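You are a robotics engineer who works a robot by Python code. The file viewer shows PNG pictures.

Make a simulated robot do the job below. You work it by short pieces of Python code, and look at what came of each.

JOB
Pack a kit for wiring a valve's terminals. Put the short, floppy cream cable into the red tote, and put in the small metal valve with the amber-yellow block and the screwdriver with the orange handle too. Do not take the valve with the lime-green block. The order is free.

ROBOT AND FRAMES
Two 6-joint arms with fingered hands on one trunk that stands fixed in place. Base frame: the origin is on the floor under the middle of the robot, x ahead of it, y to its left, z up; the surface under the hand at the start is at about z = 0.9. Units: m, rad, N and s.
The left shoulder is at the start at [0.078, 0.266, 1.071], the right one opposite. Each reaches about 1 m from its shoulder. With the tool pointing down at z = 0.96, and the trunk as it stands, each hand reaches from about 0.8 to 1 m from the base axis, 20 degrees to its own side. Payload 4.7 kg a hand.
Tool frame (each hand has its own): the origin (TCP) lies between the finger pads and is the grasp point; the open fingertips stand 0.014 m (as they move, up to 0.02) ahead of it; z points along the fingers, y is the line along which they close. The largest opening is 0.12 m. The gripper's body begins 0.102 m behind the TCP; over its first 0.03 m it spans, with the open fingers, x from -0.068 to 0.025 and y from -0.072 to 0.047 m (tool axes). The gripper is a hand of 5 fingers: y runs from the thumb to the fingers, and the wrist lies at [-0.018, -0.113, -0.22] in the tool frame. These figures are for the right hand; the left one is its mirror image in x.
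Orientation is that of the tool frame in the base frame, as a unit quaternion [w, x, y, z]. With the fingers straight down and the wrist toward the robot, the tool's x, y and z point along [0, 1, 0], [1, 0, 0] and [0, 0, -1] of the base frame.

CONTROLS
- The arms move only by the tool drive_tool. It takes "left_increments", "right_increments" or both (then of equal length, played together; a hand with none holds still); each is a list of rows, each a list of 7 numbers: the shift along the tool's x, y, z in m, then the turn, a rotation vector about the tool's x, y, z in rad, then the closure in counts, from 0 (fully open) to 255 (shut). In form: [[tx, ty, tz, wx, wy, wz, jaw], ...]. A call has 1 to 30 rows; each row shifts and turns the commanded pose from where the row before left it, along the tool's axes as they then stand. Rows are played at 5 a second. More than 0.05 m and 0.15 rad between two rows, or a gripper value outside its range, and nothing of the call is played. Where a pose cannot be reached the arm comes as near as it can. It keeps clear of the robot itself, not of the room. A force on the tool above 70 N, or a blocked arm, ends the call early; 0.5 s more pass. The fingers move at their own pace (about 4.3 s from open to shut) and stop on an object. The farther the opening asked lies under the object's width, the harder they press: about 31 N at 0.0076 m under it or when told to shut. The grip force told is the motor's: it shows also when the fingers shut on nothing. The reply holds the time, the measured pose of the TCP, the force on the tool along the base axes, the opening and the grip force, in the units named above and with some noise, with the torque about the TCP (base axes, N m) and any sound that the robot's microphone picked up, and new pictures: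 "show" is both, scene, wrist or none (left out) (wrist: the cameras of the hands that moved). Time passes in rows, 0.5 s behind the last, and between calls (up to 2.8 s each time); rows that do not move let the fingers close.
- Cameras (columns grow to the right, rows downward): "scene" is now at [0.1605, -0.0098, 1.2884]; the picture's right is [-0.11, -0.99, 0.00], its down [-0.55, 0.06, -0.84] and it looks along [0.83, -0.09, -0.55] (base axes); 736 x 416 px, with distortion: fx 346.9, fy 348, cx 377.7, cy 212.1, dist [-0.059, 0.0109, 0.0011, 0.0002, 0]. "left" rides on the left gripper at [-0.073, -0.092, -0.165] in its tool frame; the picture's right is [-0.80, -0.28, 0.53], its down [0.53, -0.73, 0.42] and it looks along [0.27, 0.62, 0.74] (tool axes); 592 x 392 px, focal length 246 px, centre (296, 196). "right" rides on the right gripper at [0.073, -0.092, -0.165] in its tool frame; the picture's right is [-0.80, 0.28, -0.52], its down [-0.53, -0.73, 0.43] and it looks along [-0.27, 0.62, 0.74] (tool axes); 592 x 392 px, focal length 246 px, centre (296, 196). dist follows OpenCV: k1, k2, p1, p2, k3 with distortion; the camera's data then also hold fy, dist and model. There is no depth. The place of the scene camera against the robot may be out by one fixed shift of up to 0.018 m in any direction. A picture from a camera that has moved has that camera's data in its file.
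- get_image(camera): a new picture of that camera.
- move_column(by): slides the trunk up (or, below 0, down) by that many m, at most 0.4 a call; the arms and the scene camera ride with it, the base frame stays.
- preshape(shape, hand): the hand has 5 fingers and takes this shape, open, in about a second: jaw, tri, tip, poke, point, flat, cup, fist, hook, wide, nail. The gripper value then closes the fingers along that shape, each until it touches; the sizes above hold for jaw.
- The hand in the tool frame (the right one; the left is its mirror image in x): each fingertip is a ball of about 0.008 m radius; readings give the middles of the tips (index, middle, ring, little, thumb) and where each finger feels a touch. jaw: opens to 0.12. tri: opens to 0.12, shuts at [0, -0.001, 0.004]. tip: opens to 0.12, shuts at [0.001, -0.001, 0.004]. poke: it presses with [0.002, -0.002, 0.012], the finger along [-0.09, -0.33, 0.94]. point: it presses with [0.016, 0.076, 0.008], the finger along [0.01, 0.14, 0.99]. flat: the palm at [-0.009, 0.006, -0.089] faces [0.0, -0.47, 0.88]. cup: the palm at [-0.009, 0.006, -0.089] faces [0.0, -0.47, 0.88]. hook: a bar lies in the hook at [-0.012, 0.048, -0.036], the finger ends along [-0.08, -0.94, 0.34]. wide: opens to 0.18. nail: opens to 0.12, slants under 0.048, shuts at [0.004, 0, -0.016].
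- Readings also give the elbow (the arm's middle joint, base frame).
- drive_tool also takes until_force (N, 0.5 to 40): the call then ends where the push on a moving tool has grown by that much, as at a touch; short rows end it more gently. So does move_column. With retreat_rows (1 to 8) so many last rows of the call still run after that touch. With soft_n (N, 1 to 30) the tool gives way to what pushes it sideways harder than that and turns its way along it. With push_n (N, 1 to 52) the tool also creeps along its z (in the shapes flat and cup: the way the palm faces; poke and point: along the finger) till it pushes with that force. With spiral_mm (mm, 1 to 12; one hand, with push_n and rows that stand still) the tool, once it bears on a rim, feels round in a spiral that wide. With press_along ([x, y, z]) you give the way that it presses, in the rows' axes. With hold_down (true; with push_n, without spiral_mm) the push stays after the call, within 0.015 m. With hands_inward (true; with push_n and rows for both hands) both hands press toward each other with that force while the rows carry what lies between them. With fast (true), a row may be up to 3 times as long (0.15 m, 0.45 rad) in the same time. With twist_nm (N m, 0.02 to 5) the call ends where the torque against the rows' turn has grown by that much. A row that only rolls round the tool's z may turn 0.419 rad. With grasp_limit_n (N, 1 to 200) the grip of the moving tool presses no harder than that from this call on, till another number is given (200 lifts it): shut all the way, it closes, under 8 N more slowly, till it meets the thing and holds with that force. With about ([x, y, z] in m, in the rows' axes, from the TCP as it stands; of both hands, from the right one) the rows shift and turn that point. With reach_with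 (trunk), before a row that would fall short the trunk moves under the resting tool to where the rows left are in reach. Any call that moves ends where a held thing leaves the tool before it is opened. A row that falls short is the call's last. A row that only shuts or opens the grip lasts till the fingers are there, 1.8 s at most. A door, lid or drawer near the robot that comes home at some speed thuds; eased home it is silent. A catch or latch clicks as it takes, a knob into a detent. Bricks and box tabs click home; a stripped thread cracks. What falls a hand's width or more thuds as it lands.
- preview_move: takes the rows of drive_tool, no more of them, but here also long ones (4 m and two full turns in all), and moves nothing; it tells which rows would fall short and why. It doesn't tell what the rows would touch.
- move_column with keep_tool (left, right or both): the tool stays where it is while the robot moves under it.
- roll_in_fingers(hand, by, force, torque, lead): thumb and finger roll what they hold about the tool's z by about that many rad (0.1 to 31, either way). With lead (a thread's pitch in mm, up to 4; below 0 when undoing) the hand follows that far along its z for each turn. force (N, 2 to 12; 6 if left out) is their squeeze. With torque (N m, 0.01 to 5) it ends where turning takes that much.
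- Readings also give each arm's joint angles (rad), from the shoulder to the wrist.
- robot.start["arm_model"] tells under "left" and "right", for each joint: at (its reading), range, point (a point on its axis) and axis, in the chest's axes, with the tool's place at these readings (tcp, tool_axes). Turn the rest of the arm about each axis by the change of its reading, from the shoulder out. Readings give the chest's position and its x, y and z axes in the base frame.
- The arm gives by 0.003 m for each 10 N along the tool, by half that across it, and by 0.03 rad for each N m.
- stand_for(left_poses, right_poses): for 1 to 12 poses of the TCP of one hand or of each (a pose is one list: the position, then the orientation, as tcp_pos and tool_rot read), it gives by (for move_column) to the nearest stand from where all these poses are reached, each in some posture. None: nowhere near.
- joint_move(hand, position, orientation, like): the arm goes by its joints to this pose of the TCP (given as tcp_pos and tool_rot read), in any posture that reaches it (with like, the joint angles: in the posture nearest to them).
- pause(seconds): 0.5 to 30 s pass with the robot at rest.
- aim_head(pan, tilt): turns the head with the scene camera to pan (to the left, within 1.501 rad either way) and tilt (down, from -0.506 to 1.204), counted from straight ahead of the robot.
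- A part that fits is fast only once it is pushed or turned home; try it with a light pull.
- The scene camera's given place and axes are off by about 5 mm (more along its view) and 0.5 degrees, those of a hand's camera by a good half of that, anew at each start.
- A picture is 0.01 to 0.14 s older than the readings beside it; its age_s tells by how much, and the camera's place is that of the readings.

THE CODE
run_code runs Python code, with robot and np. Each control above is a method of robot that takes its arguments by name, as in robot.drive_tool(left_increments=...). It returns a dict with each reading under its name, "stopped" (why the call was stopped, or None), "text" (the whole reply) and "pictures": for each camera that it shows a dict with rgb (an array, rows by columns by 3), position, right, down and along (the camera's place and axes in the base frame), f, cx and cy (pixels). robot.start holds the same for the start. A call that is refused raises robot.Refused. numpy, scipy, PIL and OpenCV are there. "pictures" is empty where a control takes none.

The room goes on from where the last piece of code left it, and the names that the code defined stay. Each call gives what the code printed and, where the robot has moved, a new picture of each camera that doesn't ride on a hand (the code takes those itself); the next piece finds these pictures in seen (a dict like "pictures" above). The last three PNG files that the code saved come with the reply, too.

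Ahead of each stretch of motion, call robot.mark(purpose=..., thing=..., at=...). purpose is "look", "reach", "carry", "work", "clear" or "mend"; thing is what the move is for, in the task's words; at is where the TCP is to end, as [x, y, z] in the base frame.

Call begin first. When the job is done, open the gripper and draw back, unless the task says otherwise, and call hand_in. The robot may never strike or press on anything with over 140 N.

Request:
begin()

```text
The code runs in /workdir/runs/start0.
time_s: 0.0
left_tcp_pos: [0.4428, 0.407, 1.1532]
left_tool_rot: [0.0, 0.707, 0.707, -0.001]
left_force: [0.3, -0.7, -0.3]
left_moment: [0.0, 0.0, -0.02]
left_width: 0.1195
left_gripper_force: 0.0
left_shape: jaw
left_fingertips: [[-0.0067, 0.0683, 0.0044], [0.0133, 0.0682, 0.0046], [0.0327, 0.0682, -0.0008], [0.0511, 0.0663, -0.0223], [-0.0004, -0.0686, 0.0034]]
left_joint angles: [0.398, 2.365, 0.0, 2.162, 2.077, -0.951, 0.649]
left_elbow: [0.0312, 0.5663, 1.3739]
right_tcp_pos: [0.684, -0.1372, 1.4589]
right_tool_rot: [0.0, 0.708, 0.706, -0.002]
right_force: [-0.3, 0.1, 0.1]
right_moment: [-0.02, 0.03, 0.02]
right_width: 0.1197
right_gripper_force: 0.0
right_shape: jaw
right_fingertips: [[0.0067, 0.0678, 0.0042], [-0.0136, 0.0673, 0.0052], [-0.0328, 0.069, -0.0006], [-0.051, 0.0665, -0.0226], [0.0001, -0.0686, 0.0024]]
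right_joint angles: [2.332, 0.403, 0.0, 0.267, 0.244, -1.944, 0.171]
right_elbow: [0.3695, -0.2034, 1.4194]
trunk travel left (down, up): [-0.546, 0.394]
chest position: [0.0022, 0.0025, 1.0679]
chest axes: [[1.0, 0.0, -0.0032], [0.0, 1.0, -0.0016], [0.0032, 0.0016, 1.0]]
head pan, tilt: [-0.112, 0.579]
at 0 s; pictures: scene
```

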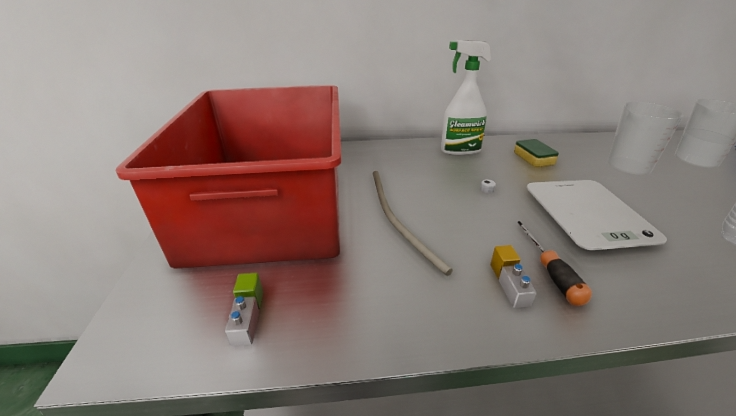

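```python
import cv2
from PIL import Image
print(robot.start.keys())
print(robot.start['arm_model'])
for k,v in robot.start['pictures'].items():
    print(k,{a:b for a,b in v.items() if a!='rgb'})
sc=robot.get_image(camera='scene')
print(sc.keys())
P0=sc['pictures']['scene']
Image.fromarray(P0['rgb']).resize((1472,832),Image.LANCZOS).save('s.png')
for c in ['left','right']:
    r=robot.get_image(camera=c)
    p=r['pictures'][c]
    print({a:b for a,b in p.items() if a!='rgb'})
    Image.fromarray(p['rgb']).resize((1184,784),Image.LANCZOS).save(c+'.png')
```

```text
dict_keys(['stopped', 'text', 'time_s', 'left_tcp_pos', 'left_tool_rot', 'left_force', 'left_moment', 'left_width', 'left_gripper_force', 'left_shape', 'left_fingertips', 'left_joint angles', 'left_elbow', 'right_tcp_pos', 'right_tool_rot', 'right_force', 'right_moment', 'right_width', 'right_gripper_force', 'right_shape', 'right_fingertips', 'right_joint angles', 'right_elbow', 'trunk travel left (down, up)', 'chest position', 'chest axes', 'head pan, tilt', 'pictures', 'arm_model'])
{'left': {'at': [0.39759, 2.36492, 0.0, 2.16299, 2.07624, -0.9512, 0.64874], 'range': [[-1.15192, 2.96706], [-0.40143, 2.56563], [0.0, 0.0], [0.03491, 2.51327], [-2.86234, 2.86234], [-2.00713, 2.00713], [-3.00197, 3.00197]], 'point': [[0.0666, 0.1896, 0.0008], [0.0752, 0.2646, 0.0027], [0.0514, 0.3557, 0.0896], [0.0257, 0.5643, 0.3044], [0.1278, 0.53, 0.3221], [0.3202, 0.4209, 0.3067], [0.3536, 0.421, 0.263]], 'axis': [[0.001, -0.9549, -0.297], [0.9208, -0.115, 0.3727], [0.0, 0.0, 0.0], [0.3429, 0.694, -0.6331], [-0.8677, 0.4921, 0.0695], [-0.4808, -0.7958, -0.3681], [-0.6064, -0.0014, 0.7951]], 'slides': [False, False, False, False, False, False, False], 'tcp': [0.4349, 0.4035, 0.087], 'tool_axes': [[0.0005, 1.0, 0.0021], [1.0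, -0.0005, 0.0058], [0.0058, 0.0021, -1.0]]}, 'right': {'at': [2.33263, 0.40282, 0.0, 0.26773, 0.2447, -1.9443, 0.17087], 'range': [[-1.15192, 2.96706], [-0.40143, 2.56563], [0.0, 0.0], [0.03491, 2.51327], [-2.86234, 2.86234], [-2.00713, 2.00713], [-3.00197, 3.00197]], 'point': [[0.0666, -0.193, 0.0002], [0.0826, -0.2574, 0.0362], [0.1745, -0.2441, 0.1245], [0.3665, -0.2063, 0.3526], [0.4474, -0.1957, 0.4253], [0.5602, -0.161, 0.613], [0.5935, -0.161, 0.5693]], 'axis': [[-0.0009, -0.9558, 0.294], [0.6924, -0.2127, -0.6894], [0.0, 0.0, 0.0], [-0.075, -0.9716, 0.2245], [0.5088, 0.1563, 0.8466], [0.135, -0.9857, 0.1008], [0.6059, 0.0016, -0.7955]], 'slides': [False, False, False, False, False, False, False], 'tcp': [0.6748, -0.1427, 0.3933], 'tool_axes': [[0.0003, 1.0, 0.0022], [1.0, -0.0003, 0.0052], [0.0052, 0.0022, -1.0]]}}
scene {'position': array([ 0.1605, -0.0098,  1.2884]), 'right': array([-0.1111, -0.9938,  0.0019]), 'down': array([-0.5466,  0.0595, -0.8352]), 'along': array([ 0.83  , -0.0938, -0.5499]), 'f': 346.9, 'cx': 377.7, 'cy': 212.1, 'fy': 348.0, 'dist': array([-0.059 ,  0.0109,  0.0011,  0.0002,  0.    ]), 'model': 'radial', 'age_s': 0.021}
right {'position': array([ 0.5916, -0.0638,  1.6242]), 'right': array([ 0.2784, -0.8044,  0.5249]), 'down': array([-0.7339, -0.5307, -0.4239]), 'along': array([ 0.6195, -0.2672, -0.7381]), 'f': 245.6, 'cx': 296.0, 'cy': 196.0, 'age_s': 0.021}
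left {'position': array([0.3517, 0.3339, 1.3186]), 'right': array([-0.2796, -0.8043, -0.5243]), 'down': array([-0.7323,  0.5318, -0.4252]), 'along': array([ 0.6208,  0.2652, -0.7378]), 'f': 245.6, 'cx': 296.0, 'cy': 196.0, 'age_s': 0.031}
dict_keys(['stopped', 'text', 'taken', 'pictures'])
{'position': array([0.3517, 0.3339, 1.3186]), 'right': array([-0.2796, -0.8043, -0.5243]), 'down': array([-0.7323,  0.5318, -0.4252]), 'along': array([ 0.6208,  0.2652, -0.7378]), 'f': 245.6, 'cx': 296.0, 'cy': 196.0, 'age_s': 0.031}
{'position': array([ 0.5916, -0.0638,  1.6242]), 'right': array([ 0.2784, -0.8044,  0.5249]), 'down': array([-0.7339, -0.5307, -0.4239]), 'along': array([ 0.6195, -0.2672, -0.7381]), 'f': 245.6, 'cx': 296.0, 'cy': 196.0, 'age_s': 0.021}
at 0 s; pictures: s.png, left.png, right.png
```

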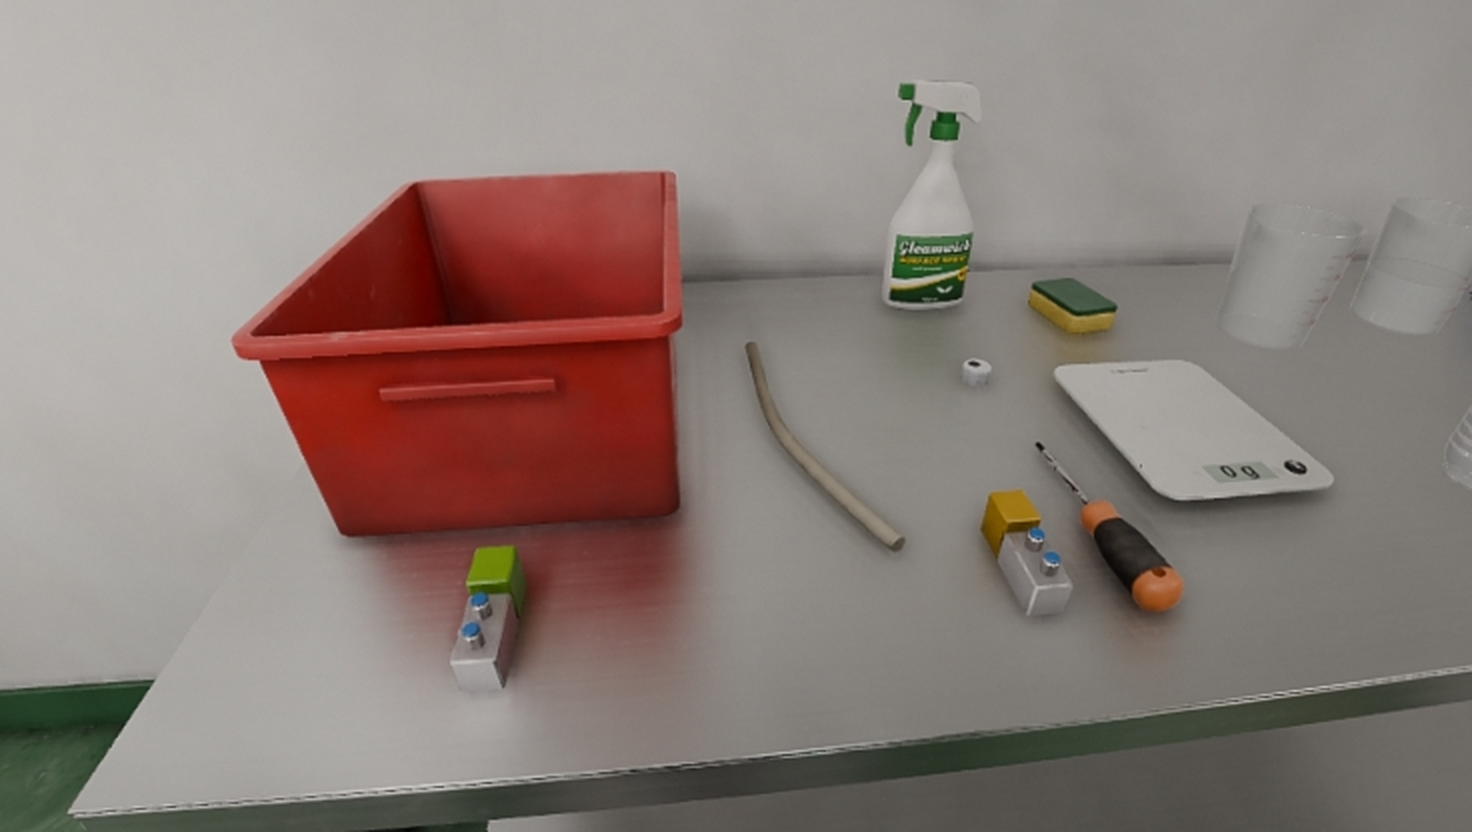

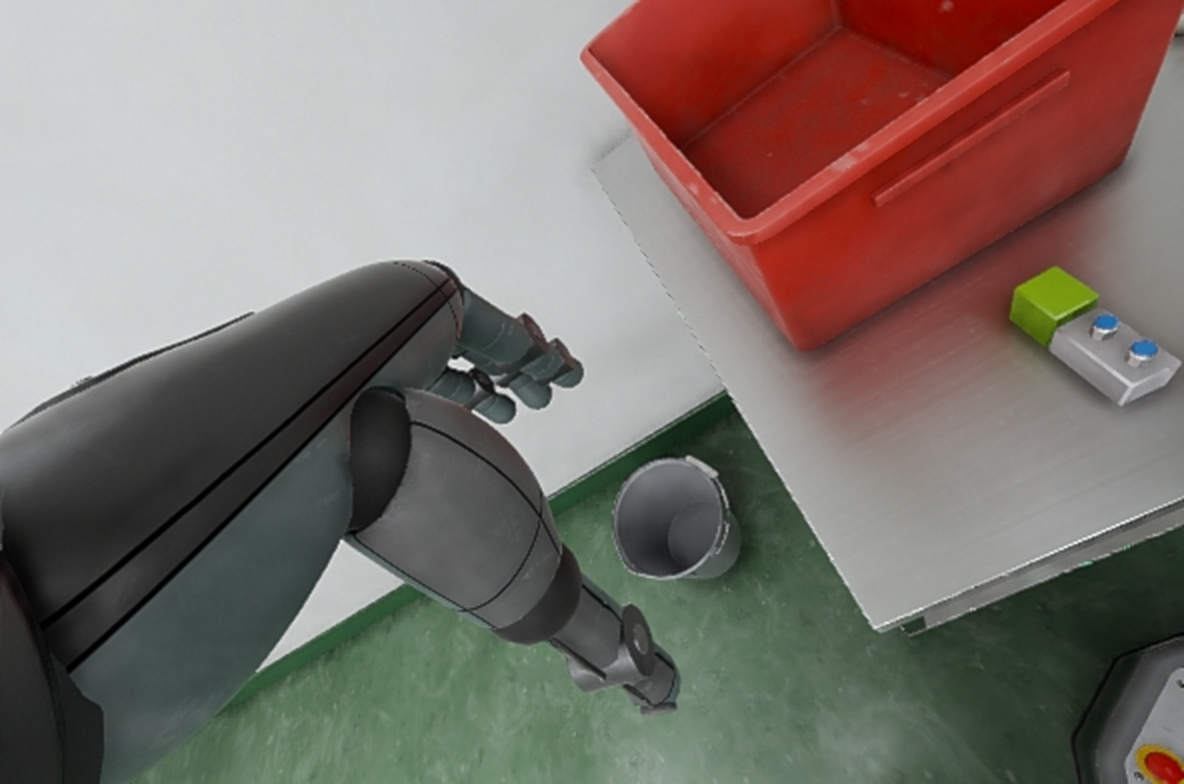

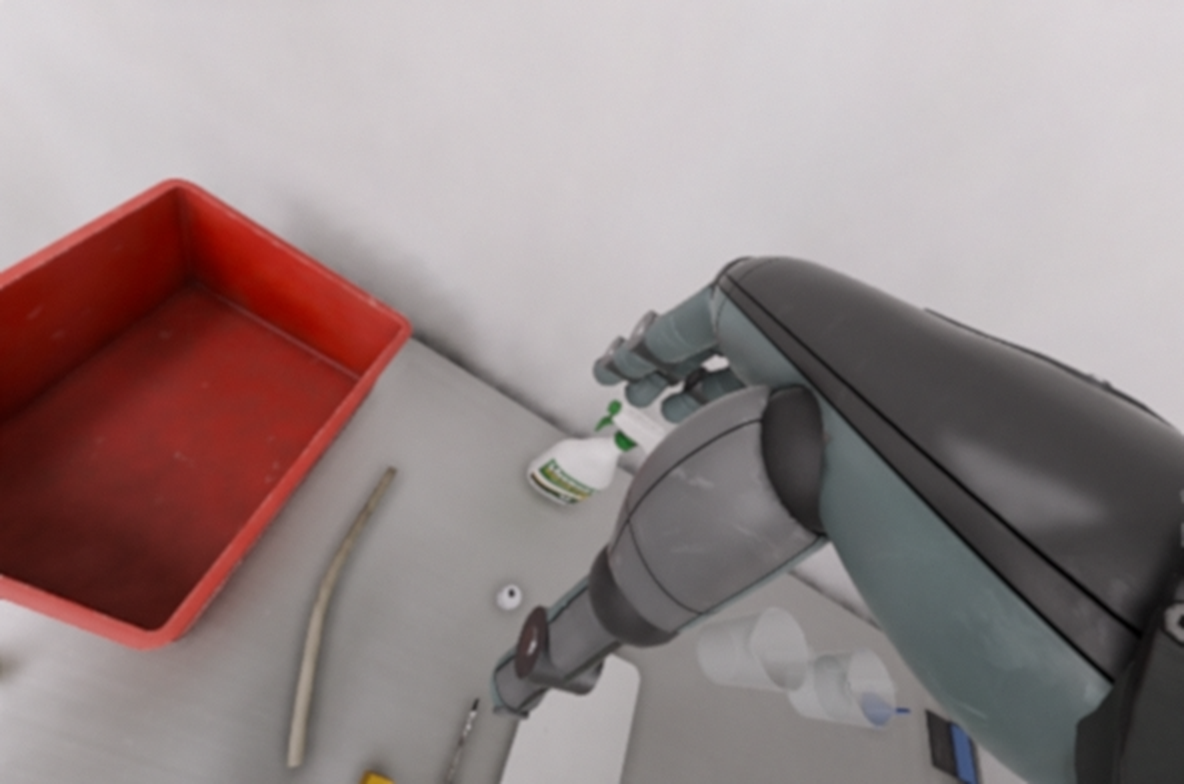

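```python
from scipy.spatial.transform import Rotation as Rot, Slerp
PL0=robot.get_image(camera='left')['pictures']['left']
PR0=robot.get_image(camera='right')['pictures']['right']
def ray(p,u,v):
    K=np.array([[p['f'],0,p['cx']],[0,p.get('fy',p['f']),p['cy']],[0,0,1]])
    d=np.array(p.get('dist',np.zeros(5)),float)
    x,y=cv2.undistortPoints(np.array([[[u,v]]],float),K,d)[0,0]
    r=x*np.array(p['right'])+y*np.array(p['down'])+np.array(p['along'])
    return np.array(p['position']),r/np.linalg.norm(r)
def onz(p,u,v,z):
    o,r=ray(p,u,v); return o+r*(z-o[2])/r[2]
def proj(p,X):
    X=np.atleast_2d(X)-np.array(p['position'])
    C=np.stack([X@np.array(p['right']),X@np.array(p['down']),X@np.array(p['along'])],1)
    K=np.array([[p['f'],0,p['cx']],[0,p.get('fy',p['f']),p['cy']],[0,0,1]])
    d=np.array(p.get('dist',np.zeros(5)),float)
    return cv2.projectPoints(C.reshape(-1,1,3),np.zeros(3),np.zeros(3),K,d)[0].reshape(-1,2)
def tri(*obs):
    A=np.zeros((3,3));b=np.zeros(3);rs=[]
    for p,u,v in obs:
        o,r=ray(p,u,v);M=np.eye(3)-np.outer(r,r);A+=M;b+=M@o;rs.append((o,M))
    X=np.linalg.solve(A,b)
    return X.round(4),[round(float(np.linalg.norm(M@(X-o))),4) for o,M in rs]
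def crop(p,x0,y0,x1,y1,s,name,pts=None,grid=20):
    im=cv2.resize(np.ascontiguousarray(p['rgb'][y0:y1,x0:x1]),None,fx=s,fy=s,interpolation=cv2.INTER_CUBIC)
    for x in range((x0//grid+1)*grid,x1,grid):
        X=int((x-x0+.5)*s); cv2.line(im,(X,0),(X,8),(0,0,255),1); cv2.putText(im,str(x),(X-12,20),0,0.4,(0,0,255),1)
    for y in range((y0//grid+1)*grid,y1,grid):
        Y=int((y-y0+.5)*s); cv2.line(im,(0,Y),(8,Y),(0,0,255),1); cv2.putText(im,str(y),(10,Y+4),0,0.4,(0,0,255),1)
    if pts is not None:
        for u,v in proj(p,np.array(pts,float)):
            cv2.circle(im,(int((u-x0+.5)*s),int((v-y0+.5)*s)),2,(0,255,255),-1)
    Image.fromarray(im).save(name)
crop(P0,470,205,610,320,8,'a.png')
crop(P0,200,255,300,355,8,'b.png')
crop(PL0,490,120,592,215,8,'c.png')
h=lambda u,v:((u-.5)/2,(v-.5)/2)
print('table corner',tri((P0,*h(73,815)),(PL0,*h(877,629))))
print('tote FL bottom',tri((P0,*h(343,534)),(PL0,*h(803,351))))
print('tote FR bottom',tri((P0,*h(677,512)),(PL0,*h(1124,165))))
print('tote FL top',tri((P0,*h(236,342)),(PL0,*h(738,234))))
print('tote BL top',tri((P0,*h(413,181)),(PL0,*h(582,52)),(PR0,*h(177,180))))
print('tote BR top',tri((P0,*h(675,172)),(PR0,*h(411,325))))
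print('tote FR top',tri((P0,*h(680,319)),(PR0,*h(160,645))))
print('cable far',tri((P0,*h(750,345)),(PR0,*h(392,469))))
print('cable near',tri((P0,*h(899,543)),(PR0,*h(294,766))))
print('blue1',tri((P0,*h(479,600)),(PL0,*h(1106,322))))
print('blue2',tri((P0,*h(470,630)),(PL0,*h(1144,349))))
print('sd tip',tri((P0,*h(1038,444)),(PR0,*h(477,701))))
print('white',tri((P0,*h(976,364)),(PR0,*h(511,592))))
```

```text
table corner (array([0.3878, 0.352 , 0.903 ]), [0.0007, 0.0007])
tote FL bottom (array([0.6028, 0.2774, 0.9108]), [0.0033, 0.0033])
tote FR bottom (array([0.6046, 0.0088, 0.9042]), [0.0071, 0.0071])
tote FL top (array([0.5933, 0.2876, 1.0876]), [0.0038, 0.0038])
tote BL top (array([0.9678, 0.2825, 1.0915]), [0.0094, 0.0084, 0.003])
tote BR top (array([ 0.9602, -0.0055,  1.102 ]), [0.0032, 0.0032])
tote FR top (array([ 0.5904, -0.0038,  1.0924]), [0.0031, 0.0031])
cable far (array([ 0.8565, -0.08  ,  0.9348]), [0.0016, 0.0016])
cable near (array([ 0.5362, -0.159 ,  0.9245]), [0.003, 0.003])
blue1 (array([0.4852, 0.1348, 0.9481]), [0.0026, 0.0026])
blue2 (array([0.4607, 0.1352, 0.9481]), [0.0025, 0.0025])
sd tip (array([ 0.648 , -0.3224,  0.9256]), [0.0038, 0.0038])
white (array([ 0.7794, -0.3095,  0.9386]), [0.0056, 0.0056])
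at 0 s; pictures: a.png, b.png, c.png
```

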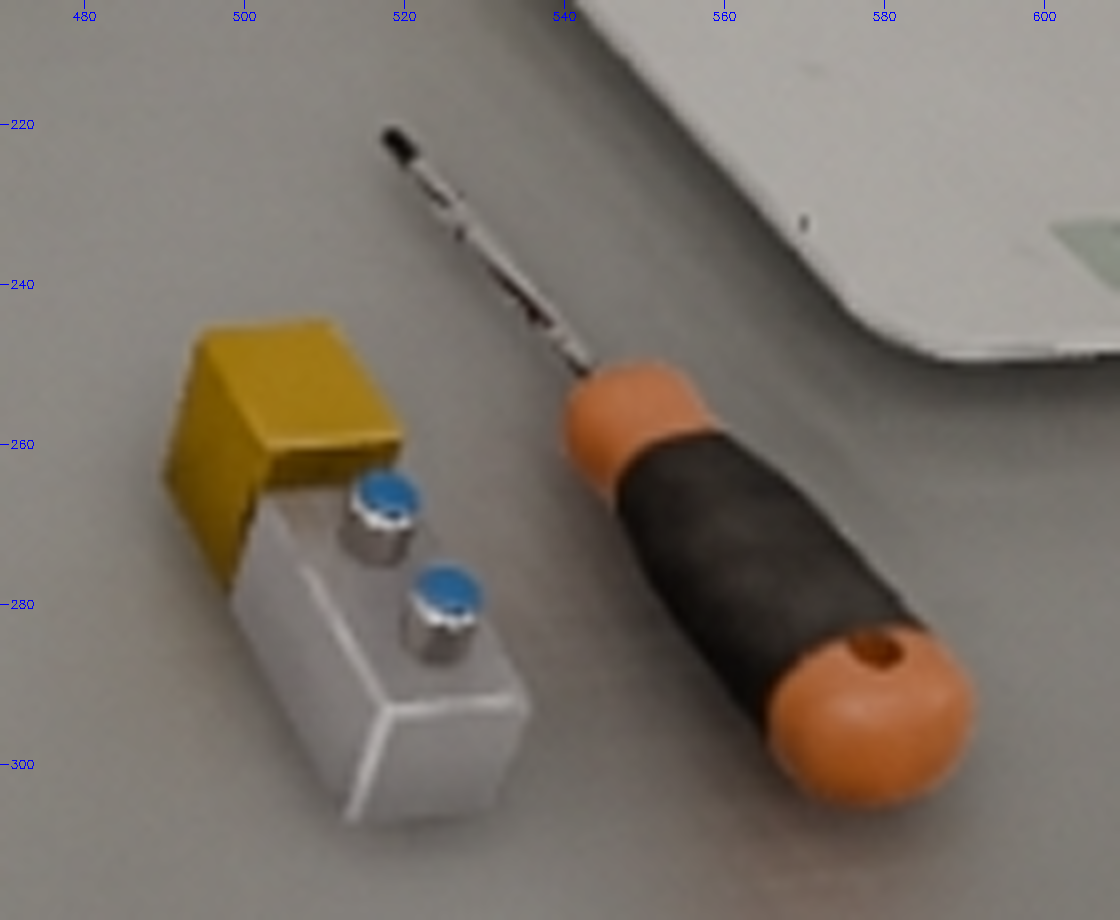

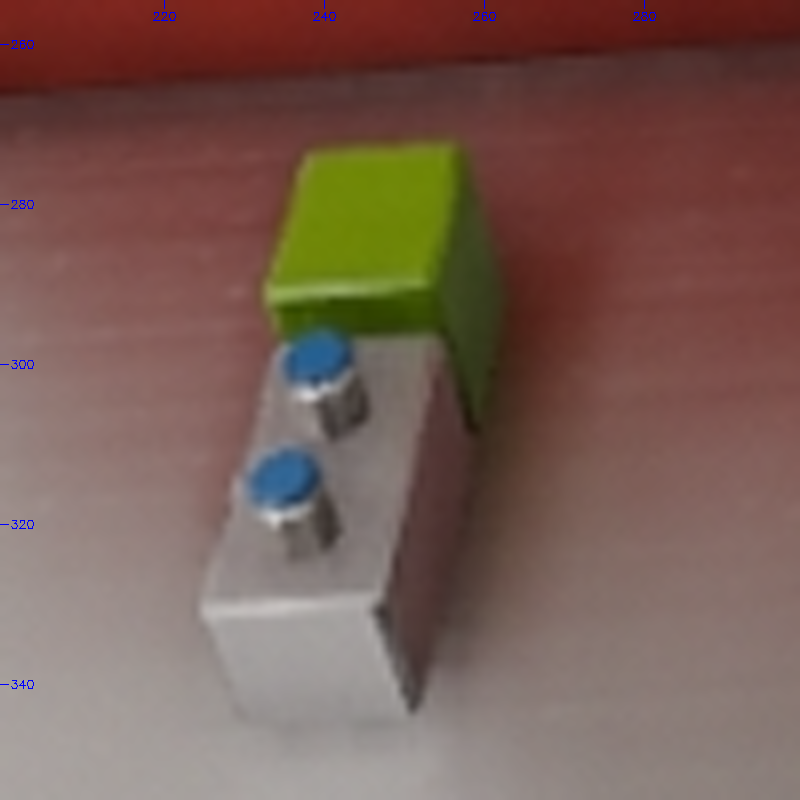

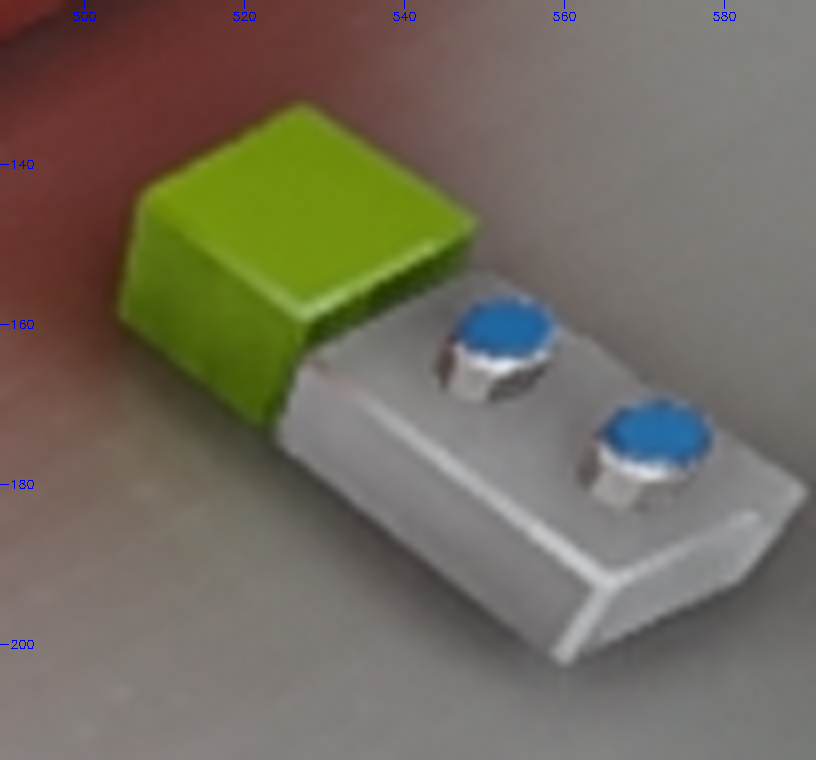

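```python
from scipy.optimize import least_squares
cb=lambda X,Y:(200+X/8-.5,255+Y/8-.5)
cc=lambda X,Y:(490+X/8-.5,120+Y/8-.5)
ca=lambda X,Y:(470+X/8-.5,205+Y/8-.5)
pics={'S':P0,'L':PL0,'R':PR0}
obs={
'tc':dict(S=h(73,815),L=h(877,629)),
'cfar':dict(S=h(750,345),R=h(392,469)),
'cnear':dict(S=h(899,543),R=h(294,766)),
'b1':dict(S=cb(318,355),L=cc(505,326)),
'b2':dict(S=cb(284,476),L=cc(657,432)),
'sdtip':dict(S=ca(390,132),R=h(477,701)),
'white':dict(S=h(975,364),R=h(511,592)),
'g1':dict(S=cb(310,153),L=cc(143,193)),
'g2':dict(S=cb(458,146),L=cc(303,102)),
'g3':dict(S=cb(436,283),L=cc(479,222)),
'g4':dict(S=cb(268,293),L=cc(303,309)),
'm1':dict(S=cb(203,608),L=cc(610,580)),
'm2':dict(S=cb(378,602),L=cc(806,487)),
'm3':dict(S=cb(243,718),L=cc(562,662)),
'm4':dict(S=cb(414,715),L=cc(742,578)),
'tBL':dict(S=h(416,182),L=h(585,52),R=h(177,182)),
'tBR':dict(S=h(674,173),R=h(409,325)),
}
def adj(p,d,w):
    q=dict(p);R=Rot.from_rotvec(w)
    q['position']=np.array(p['position'])+d
    for k in('right','down','along'):q[k]=R.apply(p[k])
    return q
names=list(obs)
X0=np.array([tri(*[(pics[c],*uv) for c,uv in obs[n].items()])[0] for n in names])
def res(x):
    r=[];Q={}
    for i,c in enumerate('SLR'):
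        d=x[6*i:6*i+3];w=x[6*i+3:6*i+6];Q[c]=adj(pics[c],d,w)
        r+=list(d/(0.01 if c=='S' else 0.0025))+list(w/(0.007 if c=='S' else 0.005))
    zt=x[18];X=x[19:].reshape(-1,3);r.append((zt-0.9)/0.01)
    for n,Xi in zip(names,X):
        for c,uv in obs[n].items(): r+=list((proj(Q[c],Xi)[0]-uv)/(1.5 if n[0]=='t' and n!='tc' else 0.6))
        if n in('tc','m3','m4'): r.append((Xi[2]-zt)/0.001)
        if n in('cfar','cnear'): r.append((Xi[2]-zt-0.007)/0.002)
    return np.array(r)
s=least_squares(res,np.r_[np.zeros(18),0.9,X0.ravel()])
print(s.cost,s.x[:18].reshape(3,6).round(4),s.x[18])
for n,Xi in zip(names,s.x[19:].reshape(-1,3)):print(n,Xi.round(4))
S1=adj(P0,s.x[:3],s.x[3:6]);zt=s.x[18]
for n,uv,dz in [('vb near L',ca(352,820),0),('vb near R',ca(490,812),0),('vt near L',ca(388,710),.03),('vt near R',ca(528,700),.03),('blue1',ca(387,493),.042),('blue2',ca(447,590),.042),('y far L',ca(203,332),.039),('y far R',ca(330,320),.039),('y farbot L',ca(165,480),0),('sd butt',ca(872,712),.017),('sd neck',ca(635,425),.015),('sd tip',ca(390,132),.01)]:
    print(n,onz(S1,*uv,zt+dz).round(4))
for uv in [(750,345),(760,385),(778,428),(810,465),(850,502),(899,543)]: print(onz(S1,*h(*uv),zt+.007).round(4))
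for uv in [(1055,372),(1165,495),(1332,482),(1190,362)]: print('scale',onz(S1,*h(*uv),zt+.015).round(4))
```

```text
9.1351339038903 [[ 0.006   0.0037 -0.0051  0.007   0.0138 -0.0011]
 [-0.0012 -0.0002 -0.0002  0.0006 -0.0013  0.0015]
 [ 0.0008 -0.      0.0002  0.001  -0.0026 -0.0025]] 0.9051596643424289
tc [0.3861 0.352  0.9042]
cfar [ 0.8686 -0.0779  0.913 ]
cnear [ 0.5383 -0.1568  0.9118]
b1 [0.4831 0.1365 0.9482]
b2 [0.459  0.1367 0.9482]
sdtip [ 0.6527 -0.3227  0.9104]
white [ 0.7882 -0.3122  0.9186]
g1 [0.5345 0.1496 0.9438]
g2 [0.534  0.1237 0.944 ]
g3 [0.5023 0.1227 0.9422]
g4 [0.5023 0.1496 0.9437]
m1 [0.4471 0.1497 0.934 ]
m2 [0.4468 0.1235 0.9329]
m3 [0.4466 0.1502 0.9061]
m4 [0.4462 0.1241 0.9051]
tBL [0.9748 0.2838 1.0818]
tBR [ 9.7620e-01 -1.0000e-03  1.0815e+00]
vb near L [ 0.4646 -0.229   0.9052]
vb near R [ 0.4631 -0.254   0.9052]
vt near L [ 0.4625 -0.2274  0.9352]
vt near R [ 0.4616 -0.2521  0.9352]
blue1 [ 0.5008 -0.242   0.9472]
blue2 [ 0.4768 -0.2417  0.9472]
y far L [ 0.5506 -0.2285  0.9442]
y far R [ 0.551  -0.2544  0.9442]
y farbot L [ 0.5517 -0.2287  0.9052]
sd butt [ 0.4619 -0.3205  0.9222]
sd neck [ 0.5399 -0.3188  0.9202]
sd tip [ 0.6465 -0.3182  0.9152]
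[ 0.8715 -0.0776  0.9122]
[ 0.7819 -0.0786  0.9122]
[ 0.7017 -0.0862  0.9122]
[ 0.6418 -0.1062  0.9122]
[ 0.5891 -0.13    0.9122]
[ 0.5378 -0.1566  0.9122]
scale [ 0.7594 -0.3904  0.9202]
scale [ 0.5568 -0.3877  0.9202]
scale [ 0.5544 -0.5451  0.9202]
scale [ 0.764  -0.5522  0.9202]
at 0 s; pictures: none, as the robot has not moved
```

```python
AM=robot.start['arm_model']['right']
CH0=np.array(robot.start['chest position'])
def fk(q,dz=0,AM=AM):
    R=np.eye(3);t=np.zeros(3);pts=[]
    for i in range(7):
        a=np.array(AM['axis'][i]);p=np.array(AM['point'][i])
        pts.append(R@p+t)
        if np.linalg.norm(a)<.5: continue
        Ri=Rot.from_rotvec(a/np.linalg.norm(a)*(q[i]-AM['at'][i])).as_matrix()
        t=t+R@(p-Ri@p);R=R@Ri
    c=CH0+[0,0,dz]
    return R@np.array(AM['tcp'])+t+c,R@np.array(AM['tool_axes']).T,np.array(pts)+c
Rdown=np.array([[0,1,0],[1,0,0],[0,0,-1.]]).T
def ori(yaw,tx=0,ty=0):
    return Rot.from_euler('z',yaw,degrees=True).as_matrix()@Rdown@Rot.from_euler('YX',[ty,tx],degrees=True).as_matrix()
def quat(R):
    x,y,z,w=Rot.from_matrix(R).as_quat();return [w,x,y,z]
def mat(q): return Rot.from_quat([q[1],q[2],q[3],q[0]]).as_matrix()
idx=[0,1,3,4,5,6];rg=np.array(AM['range'])[idx]
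def ik(p,R,q0,dz=0):
    def f(x):
        q=np.zeros(7);q[idx]=x;pp,RR,_=fk(q,dz)
        return np.r_[pp-p,0.3*Rot.from_matrix(RR@R.T).as_rotvec()]
    s=least_squares(f,np.clip(np.array(q0)[idx],rg[:,0]+1e-4,rg[:,1]-1e-4),bounds=(rg[:,0],rg[:,1]))
    q=np.zeros(7);q[idx]=s.x;return q,np.linalg.norm(s.fun)
np.set_printoptions(precision=3,suppress=True,linewidth=160)
q0=np.array(robot.start['right_joint angles'])
print(fk(q0))
rng=np.random.default_rng(0)
T={'valve':([.5,-.241,.92],ori(90)),'sd':([.5,-.32,.92],ori(90)),'cable':([.69,-.09,.915],ori(100)),'tote90':([.75,.17,.93],ori(90)),'tote45':([.78,.14,.93],ori(45))}
for dz in(0,.15,.3):
  for n,(p,R) in T.items():
    sols=[]
    for k in range(12):
        qi=np.zeros(7);qi[idx]=rng.uniform(rg[:,0],rg[:,1])
        q,e=ik(np.array(p),R,qi,dz)
        if e<1e-3 and not any(np.abs(q-z).max()<.05 for z in sols):sols.append(q)
    for q in sols: print(dz,n,q,'elbow',fk(q,dz)[2][3],'wrist',fk(q,dz)[2][5])
    if not sols: print(dz,n,'none')
```

```text
(array([ 0.677, -0.141,  1.461]), array([[ 0.001,  1.   ,  0.004],
       [ 1.   , -0.001,  0.002],
       [ 0.002,  0.004, -1.   ]]), array([[ 0.069, -0.191,  1.068],
       [ 0.085, -0.255,  1.104],
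       [ 0.177, -0.242,  1.192],
       [ 0.369, -0.204,  1.42 ],
       [ 0.45 , -0.193,  1.493],
       [ 0.563, -0.159,  1.68 ],
       [ 0.596, -0.159,  1.637]]))
0 valve [ 0.778  0.661  0.     2.073  1.69  -1.995 -0.342] elbow [ 0.388 -0.485  0.869] wrist [ 0.518 -0.354  1.14 ]
0 sd [ 0.693  0.894  0.     1.992 -1.329  1.887  2.609] elbow [ 0.335 -0.567  0.904] wrist [ 0.518 -0.433  1.14 ]
0 sd [ 0.693  0.894  0.     1.992  1.813 -1.886 -0.533] elbow [ 0.335 -0.567  0.904] wrist [ 0.518 -0.433  1.14 ]
0 cable none
0 tote90 [ 1.582 -0.097  0.     0.438  0.849 -1.543 -0.979] elbow [ 0.484 -0.091  1.078] wrist [0.768 0.057 1.15 ]
0 tote90 [ 1.582 -0.097  0.     0.437 -2.292  1.543  2.163] elbow [ 0.484 -0.091  1.078] wrist [0.768 0.056 1.15 ]
0 tote45 [ 1.349 -0.148  0.     0.976  0.346 -1.575 -0.168] elbow [ 0.473 -0.1    0.981] wrist [0.712 0.047 1.15 ]
0.15 valve [ 0.493  0.502  0.     2.05   1.378 -1.989 -0.668] elbow [ 0.307 -0.451  0.909] wrist [ 0.518 -0.354  1.14 ]
0.15 valve [ 0.493  0.502  0.     2.049 -1.764  1.989  2.474] elbow [ 0.307 -0.451  0.909] wrist [ 0.518 -0.354  1.14 ]
0.15 sd [ 0.434  0.728  0.     1.971 -1.611  1.862  2.346] elbow [ 0.272 -0.534  0.949] wrist [ 0.518 -0.433  1.14 ]
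0.15 sd [ 0.434  0.728  0.     1.971  1.531 -1.861 -0.795] elbow [ 0.272 -0.534  0.949] wrist [ 0.518 -0.433  1.14 ]
0.15 cable [ 0.92   0.14   0.     1.254 -2.198  1.964  1.99 ] elbow [ 0.442 -0.266  0.988] wrist [ 0.727 -0.199  1.135]
0.15 cable [ 0.92   0.139  0.     1.254  0.943 -1.964 -1.151] elbow [ 0.442 -0.266  0.988] wrist [ 0.727 -0.199  1.135]
0.15 tote90 [ 1.41  -0.158  0.     0.362 -2.365  1.363  2.013] elbow [ 0.474 -0.089  1.154] wrist [0.768 0.056 1.15 ]
0.15 tote90 [ 1.41  -0.158  0.     0.362  0.777 -1.363 -1.129] elbow [ 0.474 -0.089  1.154] wrist [0.768 0.057 1.15 ]
0.15 tote45 [ 1.127 -0.221  0.     0.951  0.237 -1.376 -0.273] elbow [ 0.438 -0.097  1.045] wrist [0.712 0.047 1.15 ]
0.3 valve [ 0.289  0.347  0.     1.869 -2.064  1.892  2.075] elbow [ 0.229 -0.403  0.994] wrist [ 0.518 -0.355  1.14 ]
0.3 valve [ 0.289  0.347  0.     1.869  1.077 -1.892 -1.067] elbow [ 0.229 -0.403  0.993] wrist [ 0.518 -0.354  1.14 ]
0.3 sd [ 0.263  0.542  0.     1.795  1.245 -1.803 -1.139] elbow [ 0.215 -0.479  1.025] wrist [ 0.518 -0.433  1.14 ]
0.3 sd [ 0.263  0.542  0.     1.795 -1.896  1.803  2.002] elbow [ 0.215 -0.479  1.025] wrist [ 0.518 -0.434  1.14 ]
0.3 cable [ 0.8    0.084  0.     1.032  0.806 -1.743 -1.421] elbow [ 0.407 -0.255  1.093] wrist [ 0.727 -0.199  1.135]
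0.3 cable [ 0.8    0.084  0.     1.032 -2.336  1.743  1.721] elbow [ 0.407 -0.255  1.093] wrist [ 0.727 -0.199  1.135]
0.3 tote90 none
0.3 tote45 [ 1.034 -0.244  0.     0.666  0.227 -1.024 -0.382] elbow [ 0.419 -0.098  1.163] wrist [0.712 0.047 1.15 ]
at 0 s; pictures: none, as the robot has not moved
```

```python
from scipy.spatial import cKDTree
W=[]
for t in np.linspace(0,1,19):
    z=.905+t*.18
    x0,x1,y0,y1=np.array([.612,.958,.018,.272])*(1-t)+np.array([.603,.968,.008,.278])*t
    rects=[(x0,x1,y0,y1)]+([(.588,.98,-.006,.292)] if t>.9 else [])
    for x0,x1,y0,y1 in rects:
        for x in np.arange(x0,x1,.005):W+=[[x,y0,z],[x,y1,z]]
        for y in np.arange(y0,y1,.005):W+=[[x0,y,z],[x1,y,z]]
KD=cKDTree(W)
HB=np.array([[x,y,z] for x in(-.068,-.02,.028) for y in(-.075,0,.06) for z in(-.15,-.1,-.05,0)])
def clear(q,dz):
    p,R,J=fk(q,dz)
    fa=np.linspace(J[3],J[5],20)
    return np.array([KD.query(fa)[0].min(),KD.query(p+R@[.073,-.092,-.165])[0],KD.query(p+HB@R.T)[0].min()])
qs=np.array([1.034,-.244,0,.666,.227,-1.024,-.382])
for dz in(.25,.3,.35):
  print('dz',dz)
  for yaw in(0,20,40,60):
    for x in(.75,.78,.81,.84):
      row=[]
      for y in(.10,.13,.16,.19):
        q,e=ik(np.array([x,y,.928]),ori(yaw),qs,dz)
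        row.append(f'{clear(q,dz)} e{q[3]:.2f}' if e<1e-3 else '-'*25)
      print(yaw,x,' | '.join(row))
```

```text
dz 0.25
0 0.75 [0.046 0.056 0.015] e1.12 | ------------------------- | ------------------------- | -------------------------
0 0.78 [0.045 0.085 0.015] e0.97 | [0.05  0.075 0.045] e0.86 | [0.058 0.046 0.075] e0.72 | [0.068 0.017 0.055] e0.51
0 0.81 [0.052 0.105 0.015] e0.78 | [0.062 0.075 0.045] e0.63 | [0.077 0.046 0.075] e0.39 | -------------------------
0 0.84 [0.073 0.105 0.015] e0.49 | ------------------------- | ------------------------- | -------------------------
20 0.75 [0.041 0.036 0.004] e1.17 | [0.044 0.036 0.024] e1.08 | [0.048 0.036 0.054] e0.99 | -------------------------
20 0.78 [0.04  0.066 0.004] e1.01 | [0.045 0.066 0.024] e0.92 | [0.052 0.066 0.054] e0.81 | [0.061 0.051 0.036] e0.66
20 0.81 [0.048 0.096 0.004] e0.83 | [0.056 0.096 0.024] e0.71 | [0.068 0.081 0.054] e0.55 | -------------------------
20 0.84 [0.065 0.126 0.004] e0.57 | [0.082 0.111 0.024] e0.32 | ------------------------- | -------------------------
40 0.75 [0.041 0.031 0.007] e1.12 | [0.04  0.031 0.013] e1.04 | [0.045 0.031 0.043] e0.95 | [0.051 0.031 0.023] e0.84
40 0.78 [0.049 0.06  0.007] e0.96 | [0.046 0.06  0.013] e0.87 | [0.053 0.06  0.043] e0.75 | [0.064 0.06  0.023] e0.61
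40 0.81 [0.059 0.089 0.007] e0.75 | [0.063 0.09  0.013] e0.62 | [0.076 0.09  0.043] e0.44 | -------------------------
40 0.84 [0.064 0.089 0.007] e0.39 | ------------------------- | ------------------------- | -------------------------
60 0.75 [0.056 0.039 0.008] e0.98 | [0.049 0.039 0.014] e0.90 | [0.049 0.039 0.044] e0.80 | [0.059 0.039 0.017] e0.68
60 0.78 [0.062 0.05  0.008] e0.78 | [0.061 0.068 0.014] e0.68 | [0.068 0.068 0.044] e0.53 | [0.091 0.067 0.017] e0.17
60 0.81 [0.063 0.05  0.008] e0.46 | ------------------------- | ------------------------- | -------------------------
60 0.84 ------------------------- | ------------------------- | ------------------------- | -------------------------
dz 0.3
0 0.75 [0.055 0.056 0.015] e1.03 | ------------------------- | ------------------------- | -------------------------
0 0.78 [0.058 0.085 0.015] e0.86 | [0.064 0.075 0.045] e0.73 | [0.071 0.046 0.075] e0.56 | -------------------------
0 0.81 [0.069 0.105 0.015] e0.63 | [0.081 0.075 0.045] e0.42 | ------------------------- | -------------------------
0 0.84 ------------------------- | ------------------------- | ------------------------- | -------------------------
20 0.75 [0.051 0.036 0.004] e1.07 | [0.055 0.036 0.024] e0.99 | [0.059 0.036 0.054] e0.88 | -------------------------
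20 0.78 [0.054 0.066 0.004] e0.91 | [0.06  0.066 0.024] e0.81 | [0.067 0.066 0.054] e0.67 | [0.076 0.051 0.036] e0.46
20 0.81 [0.065 0.096 0.004] e0.70 | [0.076 0.096 0.024] e0.54 | [0.097 0.082 0.053] e0.17 | -------------------------
20 0.84 [0.073 0.126 0.004] e0.25 | ------------------------- | ------------------------- | -------------------------
40 0.75 [0.052 0.031 0.007] e1.03 | [0.053 0.031 0.013] e0.94 | [0.058 0.031 0.043] e0.84 | [0.065 0.031 0.023] e0.71
40 0.78 [0.06  0.06  0.007] e0.85 | [0.063 0.06  0.013] e0.74 | [0.072 0.06  0.043] e0.60 | [0.086 0.06  0.023] e0.37
40 0.81 [0.064 0.089 0.007] e0.59 | [0.072 0.09  0.013] e0.41 | ------------------------- | -------------------------
40 0.84 ------------------------- | ------------------------- | ------------------------- | -------------------------
60 0.75 [0.062 0.039 0.008] e0.88 | [0.062 0.039 0.014] e0.79 | [0.067 0.039 0.044] e0.67 | [0.079 0.039 0.017] e0.49
60 0.78 [0.063 0.05  0.008] e0.64 | [0.065 0.068 0.014] e0.49 | ------------------------- | -------------------------
60 0.81 ------------------------- | ------------------------- | ------------------------- | -------------------------
60 0.84 ------------------------- | ------------------------- | ------------------------- | -------------------------
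dz 0.35
0 0.75 [0.063 0.056 0.015] e0.90 | ------------------------- | ------------------------- | -------------------------
0 0.78 [0.07  0.085 0.015] e0.70 | [0.076 0.075 0.045] e0.53 | ------------------------- | -------------------------
0 0.81 [0.09  0.105 0.015] e0.34 | ------------------------- | ------------------------- | -------------------------
0 0.84 ------------------------- | ------------------------- | ------------------------- | -------------------------
20 0.75 [0.061 0.036 0.004] e0.95 | [0.064 0.036 0.024] e0.85 | [0.068 0.036 0.054] e0.73 | [0.072 0.036 0.036] e0.55
20 0.78 [0.068 0.066 0.004] e0.76 | [0.074 0.066 0.024] e0.63 | [0.082 0.066 0.054] e0.42 | -------------------------
20 0.81 [0.073 0.096 0.004] e0.47 | ------------------------- | ------------------------- | -------------------------
20 0.84 ------------------------- | ------------------------- | ------------------------- | -------------------------
40 0.75 [0.063 0.031 0.007] e0.90 | [0.066 0.031 0.013] e0.80 | [0.071 0.031 0.043] e0.68 | [0.078 0.031 0.023] e0.50
40 0.78 [0.064 0.06  0.007] e0.68 | [0.072 0.06  0.013] e0.54 | [0.09  0.06  0.043] e0.22 | -------------------------
40 0.81 [0.064 0.089 0.007] e0.17 | ------------------------- | ------------------------- | -------------------------
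40 0.84 ------------------------- | ------------------------- | ------------------------- | -------------------------
60 0.75 [0.063 0.039 0.008] e0.72 | [0.065 0.039 0.014] e0.60 | [0.077 0.039 0.044] e0.42 | -------------------------
60 0.78 [0.063 0.05  0.008] e0.35 | ------------------------- | ------------------------- | -------------------------
60 0.81 ------------------------- | ------------------------- | ------------------------- | -------------------------
60 0.84 ------------------------- | ------------------------- | ------------------------- | -------------------------
at 0 s; pictures: none, as the robot has not moved
```

```python
def ori(yaw,tx=0,ty=0):
    return Rot.from_euler('z',yaw,degrees=True).as_matrix()@Rdown@Rot.from_euler('XY',[tx,ty],degrees=True).as_matrix()
AX=np.array(AM['axis']);AX=AX/np.maximum(np.linalg.norm(AX,axis=1,keepdims=True),1e-9);PT=np.array(AM['point']);AT=np.array(AM['at'])
KK=[np.array([[0,-a[2],a[1]],[a[2],0,-a[0]],[-a[1],a[0],0]]) for a in AX]
OFF=np.array([.006,.002,-.001])
def fkj(q,dz):
    R=np.eye(3);t=CH0+OFF+[0,0,dz];P=[];A=[]
    for i in range(7):
        P.append(R@PT[i]+t);A.append(R@AX[i])
        if i==2:continue
        d=q[i]-AT[i];Ri=np.eye(3)+np.sin(d)*KK[i]+(1-np.cos(d))*KK[i]@KK[i]
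        t=t+R@(PT[i]-Ri@PT[i]);R=R@Ri
    return R@AM['tcp']+t,R@np.array(AM['tool_axes']).T,np.array(P),np.array(A)
def fk(q,dz=0): return fkj(q,dz)[:3]
def ik(p,R,q0,dz=0,n=40):
    q=np.array(q0,float)
    for k in range(n):
        pp,RR,P,A=fkj(q,dz)
        e=np.r_[p-pp,.3*cv2.Rodrigues(R@RR.T)[0].ravel()]
        if np.linalg.norm(e)<1e-4:break
        J=np.r_[np.cross(A[idx],pp-P[idx]).T,.3*A[idx].T]
        d=np.linalg.solve(J.T@J+1e-5*np.eye(6),J.T@e);d*=min(1,.4/np.abs(d).max())
        q[idx]=np.clip(q[idx]+d,rg[:,0],rg[:,1])
    return q,np.linalg.norm(e)
import time,itertools
t0=time.time()
dz=.3
for ty in(0,-10,-20):
  for yaw in(-20,0,20,40,60,75,90):
    ok=[]
    for x in np.arange(.74,.87,.02):
      for y in np.arange(.06,.21,.02):
        q,e=ik(np.array([x,y,.928]),ori(yaw,0,ty),qs,dz,15)
        if e<1e-3 and q[3]>.35 and q[1]>-.37:
            c=clear(q,dz)
            if c[0]>.065 and c[1]>.045 and c[2]>.018: ok.append(f'({x:.2f},{y:.2f}:{c[0]*1e3:.0f},{c[1]*1e3:.0f},{c[2]*1e3:.0f})')
    print(ty,yaw,' '.join(ok))
print(time.time()-t0)
qv=np.array([0.289,0.347,0,1.869,1.077,-1.892,-1.067])
for dz in(.3,.35):
 for ty in(0,-10,-20):
  for z in(.925,1.0,1.08,1.15):
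    print(dz,ty,z,ik(np.array([.505,-.241,z]),ori(90,0,ty),qv,dz))
```

```text
0 -20 (0.80,0.12:82,59,19)
0 0 (0.80,0.12:66,85,35) (0.80,0.14:72,65,55) (0.80,0.16:81,46,75) (0.82,0.12:80,85,35)
0 20 (0.78,0.18:69,61,46) (0.80,0.14:68,86,34) (0.80,0.16:75,81,54) (0.80,0.18:85,61,46) (0.82,0.14:84,101,34)
0 40 (0.78,0.16:68,60,43) (0.78,0.18:74,60,33) (0.80,0.14:71,80,23) (0.80,0.16:81,80,43)
0 60 (0.76,0.16:68,48,44) (0.76,0.18:77,48,27) (0.78,0.14:68,68,24) (0.78,0.16:76,68,44)
0 75 (0.76,0.14:66,63,33)
0 90 
-10 -20 
-10 0 (0.80,0.12:80,57,37)
-10 20 (0.80,0.14:71,75,35) (0.80,0.16:80,55,47)
-10 40 (0.80,0.14:67,61,25) (0.80,0.16:74,61,38) (0.80,0.18:84,61,19) (0.82,0.14:84,81,25)
-10 60 (0.80,0.14:70,64,26) (0.80,0.16:81,64,39)
-10 75 (0.78,0.14:67,56,34) (0.78,0.16:74,56,46)
-10 90 (0.76,0.16:73,56,53)
-20 -20 
-20 0 
-20 20 
-20 40 (0.82,0.14:70,65,28)
-20 60 (0.82,0.14:68,61,28) (0.82,0.16:77,61,27)
-20 75 (0.80,0.16:66,51,39) (0.80,0.18:76,51,20) (0.82,0.14:66,71,36)
-20 90 (0.78,0.18:71,51,33)
2.7075130939483643
0.3 0 0.925 (array([ 0.292,  0.358,  0.   ,  1.881,  1.092, -1.897, -1.051]), np.float64(9.022368886480516e-05))
0.3 0 1.0 (array([ 0.384,  0.432,  0.   ,  1.987,  1.236, -1.958, -0.85 ]), np.float64(6.502664202569811e-08))
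0.3 0 1.08 (array([ 0.509,  0.521,  0.   ,  2.059,  1.408, -1.987, -0.64 ]), np.float64(1.015794992237394e-05))
0.3 0 1.15 (array([ 0.636,  0.599,  0.   ,  2.084,  1.559, -1.992, -0.477]), np.float64(4.7409341354511403e-08))
0.3 -10 0.925 (array([ 0.217,  0.364,  0.   ,  1.995,  1.041, -1.785, -1.136]), np.float64(3.461676372293137e-05))
0.3 -10 1.0 (array([ 0.316,  0.449,  0.   ,  2.104,  1.171, -1.852, -0.93 ]), np.float64(1.7106119675290733e-07))
0.3 -10 1.08 (array([ 0.451,  0.551,  0.   ,  2.179,  1.336, -1.886, -0.714]), np.float64(2.5641141934464592e-05))
0.3 -10 1.15 (array([ 0.59 ,  0.641,  0.   ,  2.206,  1.486, -1.892, -0.545]), np.float64(1.3949093275216121e-07))
0.3 -20 0.925 (array([ 0.133,  0.364,  0.   ,  2.088,  0.987, -1.657, -1.238]), np.float64(3.3326158986105833e-07))
0.3 -20 1.0 (array([ 0.238,  0.458,  0.   ,  2.205,  1.099, -1.733, -1.025]), np.float64(6.531088988105936e-07))
0.3 -20 1.08 (array([ 0.383,  0.575,  0.   ,  2.288,  1.252, -1.775, -0.795]), np.float64(5.258580284230586e-05))
0.3 -20 1.15 (array([ 0.531,  0.681,  0.   ,  2.32 ,  1.4  , -1.782, -0.615]), np.float64(1.8410939842160907e-07))
0.35 0 0.925 (array([ 0.247,  0.316,  0.   ,  1.79 ,  1.014, -1.837, -1.179]), np.float64(1.2523609309253953e-05))
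0.35 0 1.0 (array([ 0.32 ,  0.382,  0.   ,  1.92 ,  1.137, -1.921, -0.985]), np.float64(3.2474501146224933e-06))
0.35 0 1.08 (array([ 0.428,  0.465,  0.   ,  2.019,  1.299, -1.973, -0.77 ]), np.float64(5.314746450827735e-07))
0.35 0 1.15 (array([ 0.544,  0.544,  0.   ,  2.07 ,  1.451, -1.99 , -0.591]), np.float64(3.2589513899889544e-05))
0.35 -10 0.925 (array([ 0.167,  0.317,  0.   ,  1.902,  0.972, -1.722, -1.266]), np.float64(8.763270912801354e-05))
0.35 -10 1.0 (array([ 0.246,  0.391,  0.   ,  2.035,  1.081, -1.811, -1.068]), np.float64(4.1821405469148476e-05))
0.35 -10 1.08 (array([ 0.363,  0.486,  0.   ,  2.137,  1.231, -1.869, -0.848]), np.float64(1.4359521093344837e-06))
0.35 -10 1.15 (array([ 0.489,  0.577,  0.   ,  2.19 ,  1.379, -1.89 , -0.663]), np.float64(7.124284113992088e-05))
0.35 -20 0.925 (array([ 0.083,  0.313,  0.   ,  1.99 ,  0.933, -1.59 , -1.372]), np.float64(7.502758988996459e-07))
0.35 -20 1.0 (array([ 0.164,  0.393,  0.   ,  2.131,  1.02 , -1.686, -1.168]), np.float64(2.7894981480974614e-07))
0.35 -20 1.08 (array([ 0.288,  0.5  ,  0.   ,  2.241,  1.153, -1.754, -0.938]), np.float64(3.5403862644806757e-06))
0.35 -20 1.15 (array([ 0.423,  0.605,  0.   ,  2.301,  1.294, -1.779, -0.741]), np.float64(7.234120127793672e-09))
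at 0 s; pictures: none, as the robot has not moved
```

```python
robot.mark(purpose='reach',thing='small metal valve with the amber-yellow block',at=[0.503,-0.241,0.925])
r=robot.move_column(by=0.3)
print(r['text'])
robot.mark(purpose='look',thing='valve, screwdriver, cable and red tote',at=list(r['right_tcp_pos']))
r=robot.aim_head(pan=-0.112,tilt=0.88)
print(r['text'])
P1=r['pictures']['scene'];print({a:b for a,b in P1.items() if a!='rgb'})
Image.fromarray(P1['rgb']).resize((1472,832),Image.LANCZOS).save('s.png')
PL1=robot.get_image(camera='left')['pictures']['left']
PR1=robot.get_image(camera='right')['pictures']['right']
Image.fromarray(PL1['rgb']).resize((1184,784),Image.LANCZOS).save('left.png')
Image.fromarray(PR1['rgb']).resize((1184,784),Image.LANCZOS).save('right.png')
```

```text
time_s: 4.2
left_tcp_pos: [0.4432, 0.4076, 1.4519]
left_tool_rot: [0.0, 0.707, 0.707, -0.002]
left_force: [-0.6, 0.1, -0.6]
left_moment: [-0.04, 0.02, 0.0]
left_width: 0.1195
left_gripper_force: 0.1
left_shape: jaw
left_fingertips: [[-0.0067, 0.0683, 0.0044], [0.0133, 0.0682, 0.0046], [0.0327, 0.0682, -0.0008], [0.0511, 0.0663, -0.0223], [-0.0004, -0.0686, 0.0034]]
left_joint angles: [0.4, 2.361, 0.0, 2.164, 2.075, -0.955, 0.651]
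left_elbow: [0.0285, 0.5679, 1.6735]
right_tcp_pos: [0.6829, -0.1372, 1.7589]
right_tool_rot: [0.0, 0.708, 0.706, -0.002]
right_force: [-0.6, -0.7, 1.0]
right_moment: [-0.01, -0.01, -0.01]
right_width: 0.1197
right_gripper_force: 0.0
right_shape: jaw
right_fingertips: [[0.0067, 0.0678, 0.0042], [-0.0136, 0.0673, 0.0052], [-0.0328, 0.069, -0.0006], [-0.051, 0.0665, -0.0226], [0.0001, -0.0686, 0.0024]]
right_joint angles: [2.337, 0.403, 0.0, 0.258, 0.243, -1.941, 0.169]
right_elbow: [0.3685, -0.2054, 1.7243]
trunk travel left (down, up): [-0.846, 0.094]
chest position: [0.0044, 0.0022, 1.3699]
chest axes: [[1.0, 0.0, -0.0028], [0.0, 1.0, -0.0017], [0.0028, 0.0017, 1.0]]
head pan, tilt: [-0.112, 0.579]
time_s: 5.3
left_tcp_pos: [0.442, 0.4071, 1.4524]
left_tool_rot: [0.0, 0.707, 0.707, -0.002]
left_force: [-0.7, -0.3, -0.3]
left_moment: [0.03, -0.01, -0.02]
left_width: 0.1195
left_gripper_force: 0.1
left_shape: jaw
left_fingertips: [[-0.0067, 0.0683, 0.0044], [0.0133, 0.0682, 0.0046], [0.0327, 0.0682, -0.0008], [0.0511, 0.0663, -0.0223], [-0.0004, -0.0686, 0.0034]]
left_joint angles: [0.4, 2.363, 0.0, 2.164, 2.075, -0.955, 0.651]
left_elbow: [0.0285, 0.5679, 1.6735]
right_tcp_pos: [0.685, -0.1378, 1.7596]
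right_tool_rot: [-0.001, 0.708, 0.706, -0.003]
right_force: [0.6, -0.5, 0.1]
right_moment: [-0.01, 0.02, -0.04]
right_width: 0.1197
right_gripper_force: 0.1
right_shape: jaw
right_fingertips: [[0.0067, 0.0678, 0.0042], [-0.0136, 0.0673, 0.0052], [-0.0328, 0.069, -0.0006], [-0.051, 0.0665, -0.0226], [0.0001, -0.0686, 0.0024]]
right_joint angles: [2.337, 0.403, 0.0, 0.258, 0.243, -1.941, 0.168]
right_elbow: [0.3685, -0.2054, 1.7243]
trunk travel left (down, up): [-0.846, 0.094]
chest position: [0.004, 0.0016, 1.3694]
chest axes: [[1.0, 0.0, -0.0032], [0.0, 1.0, -0.0016], [0.0032, 0.0016, 1.0]]
head pan, tilt: [-0.112, 0.881]
{'position': array([ 0.145, -0.007,  1.558]), 'right': array([-0.111, -0.994,  0.002]), 'down': array([-0.769,  0.085, -0.634]), 'along': array([ 0.63 , -0.072, -0.773]), 'f': 346.9, 'cx': 377.7, 'cy': 212.1, 'fy': 348.0, 'dist': array([-0.059,  0.011,  0.001,  0.   ,  0.   ]), 'model': 'radial', 'age_s': 0.032}
at 5 s; pictures: scene, s.png, left.png, right.png
```

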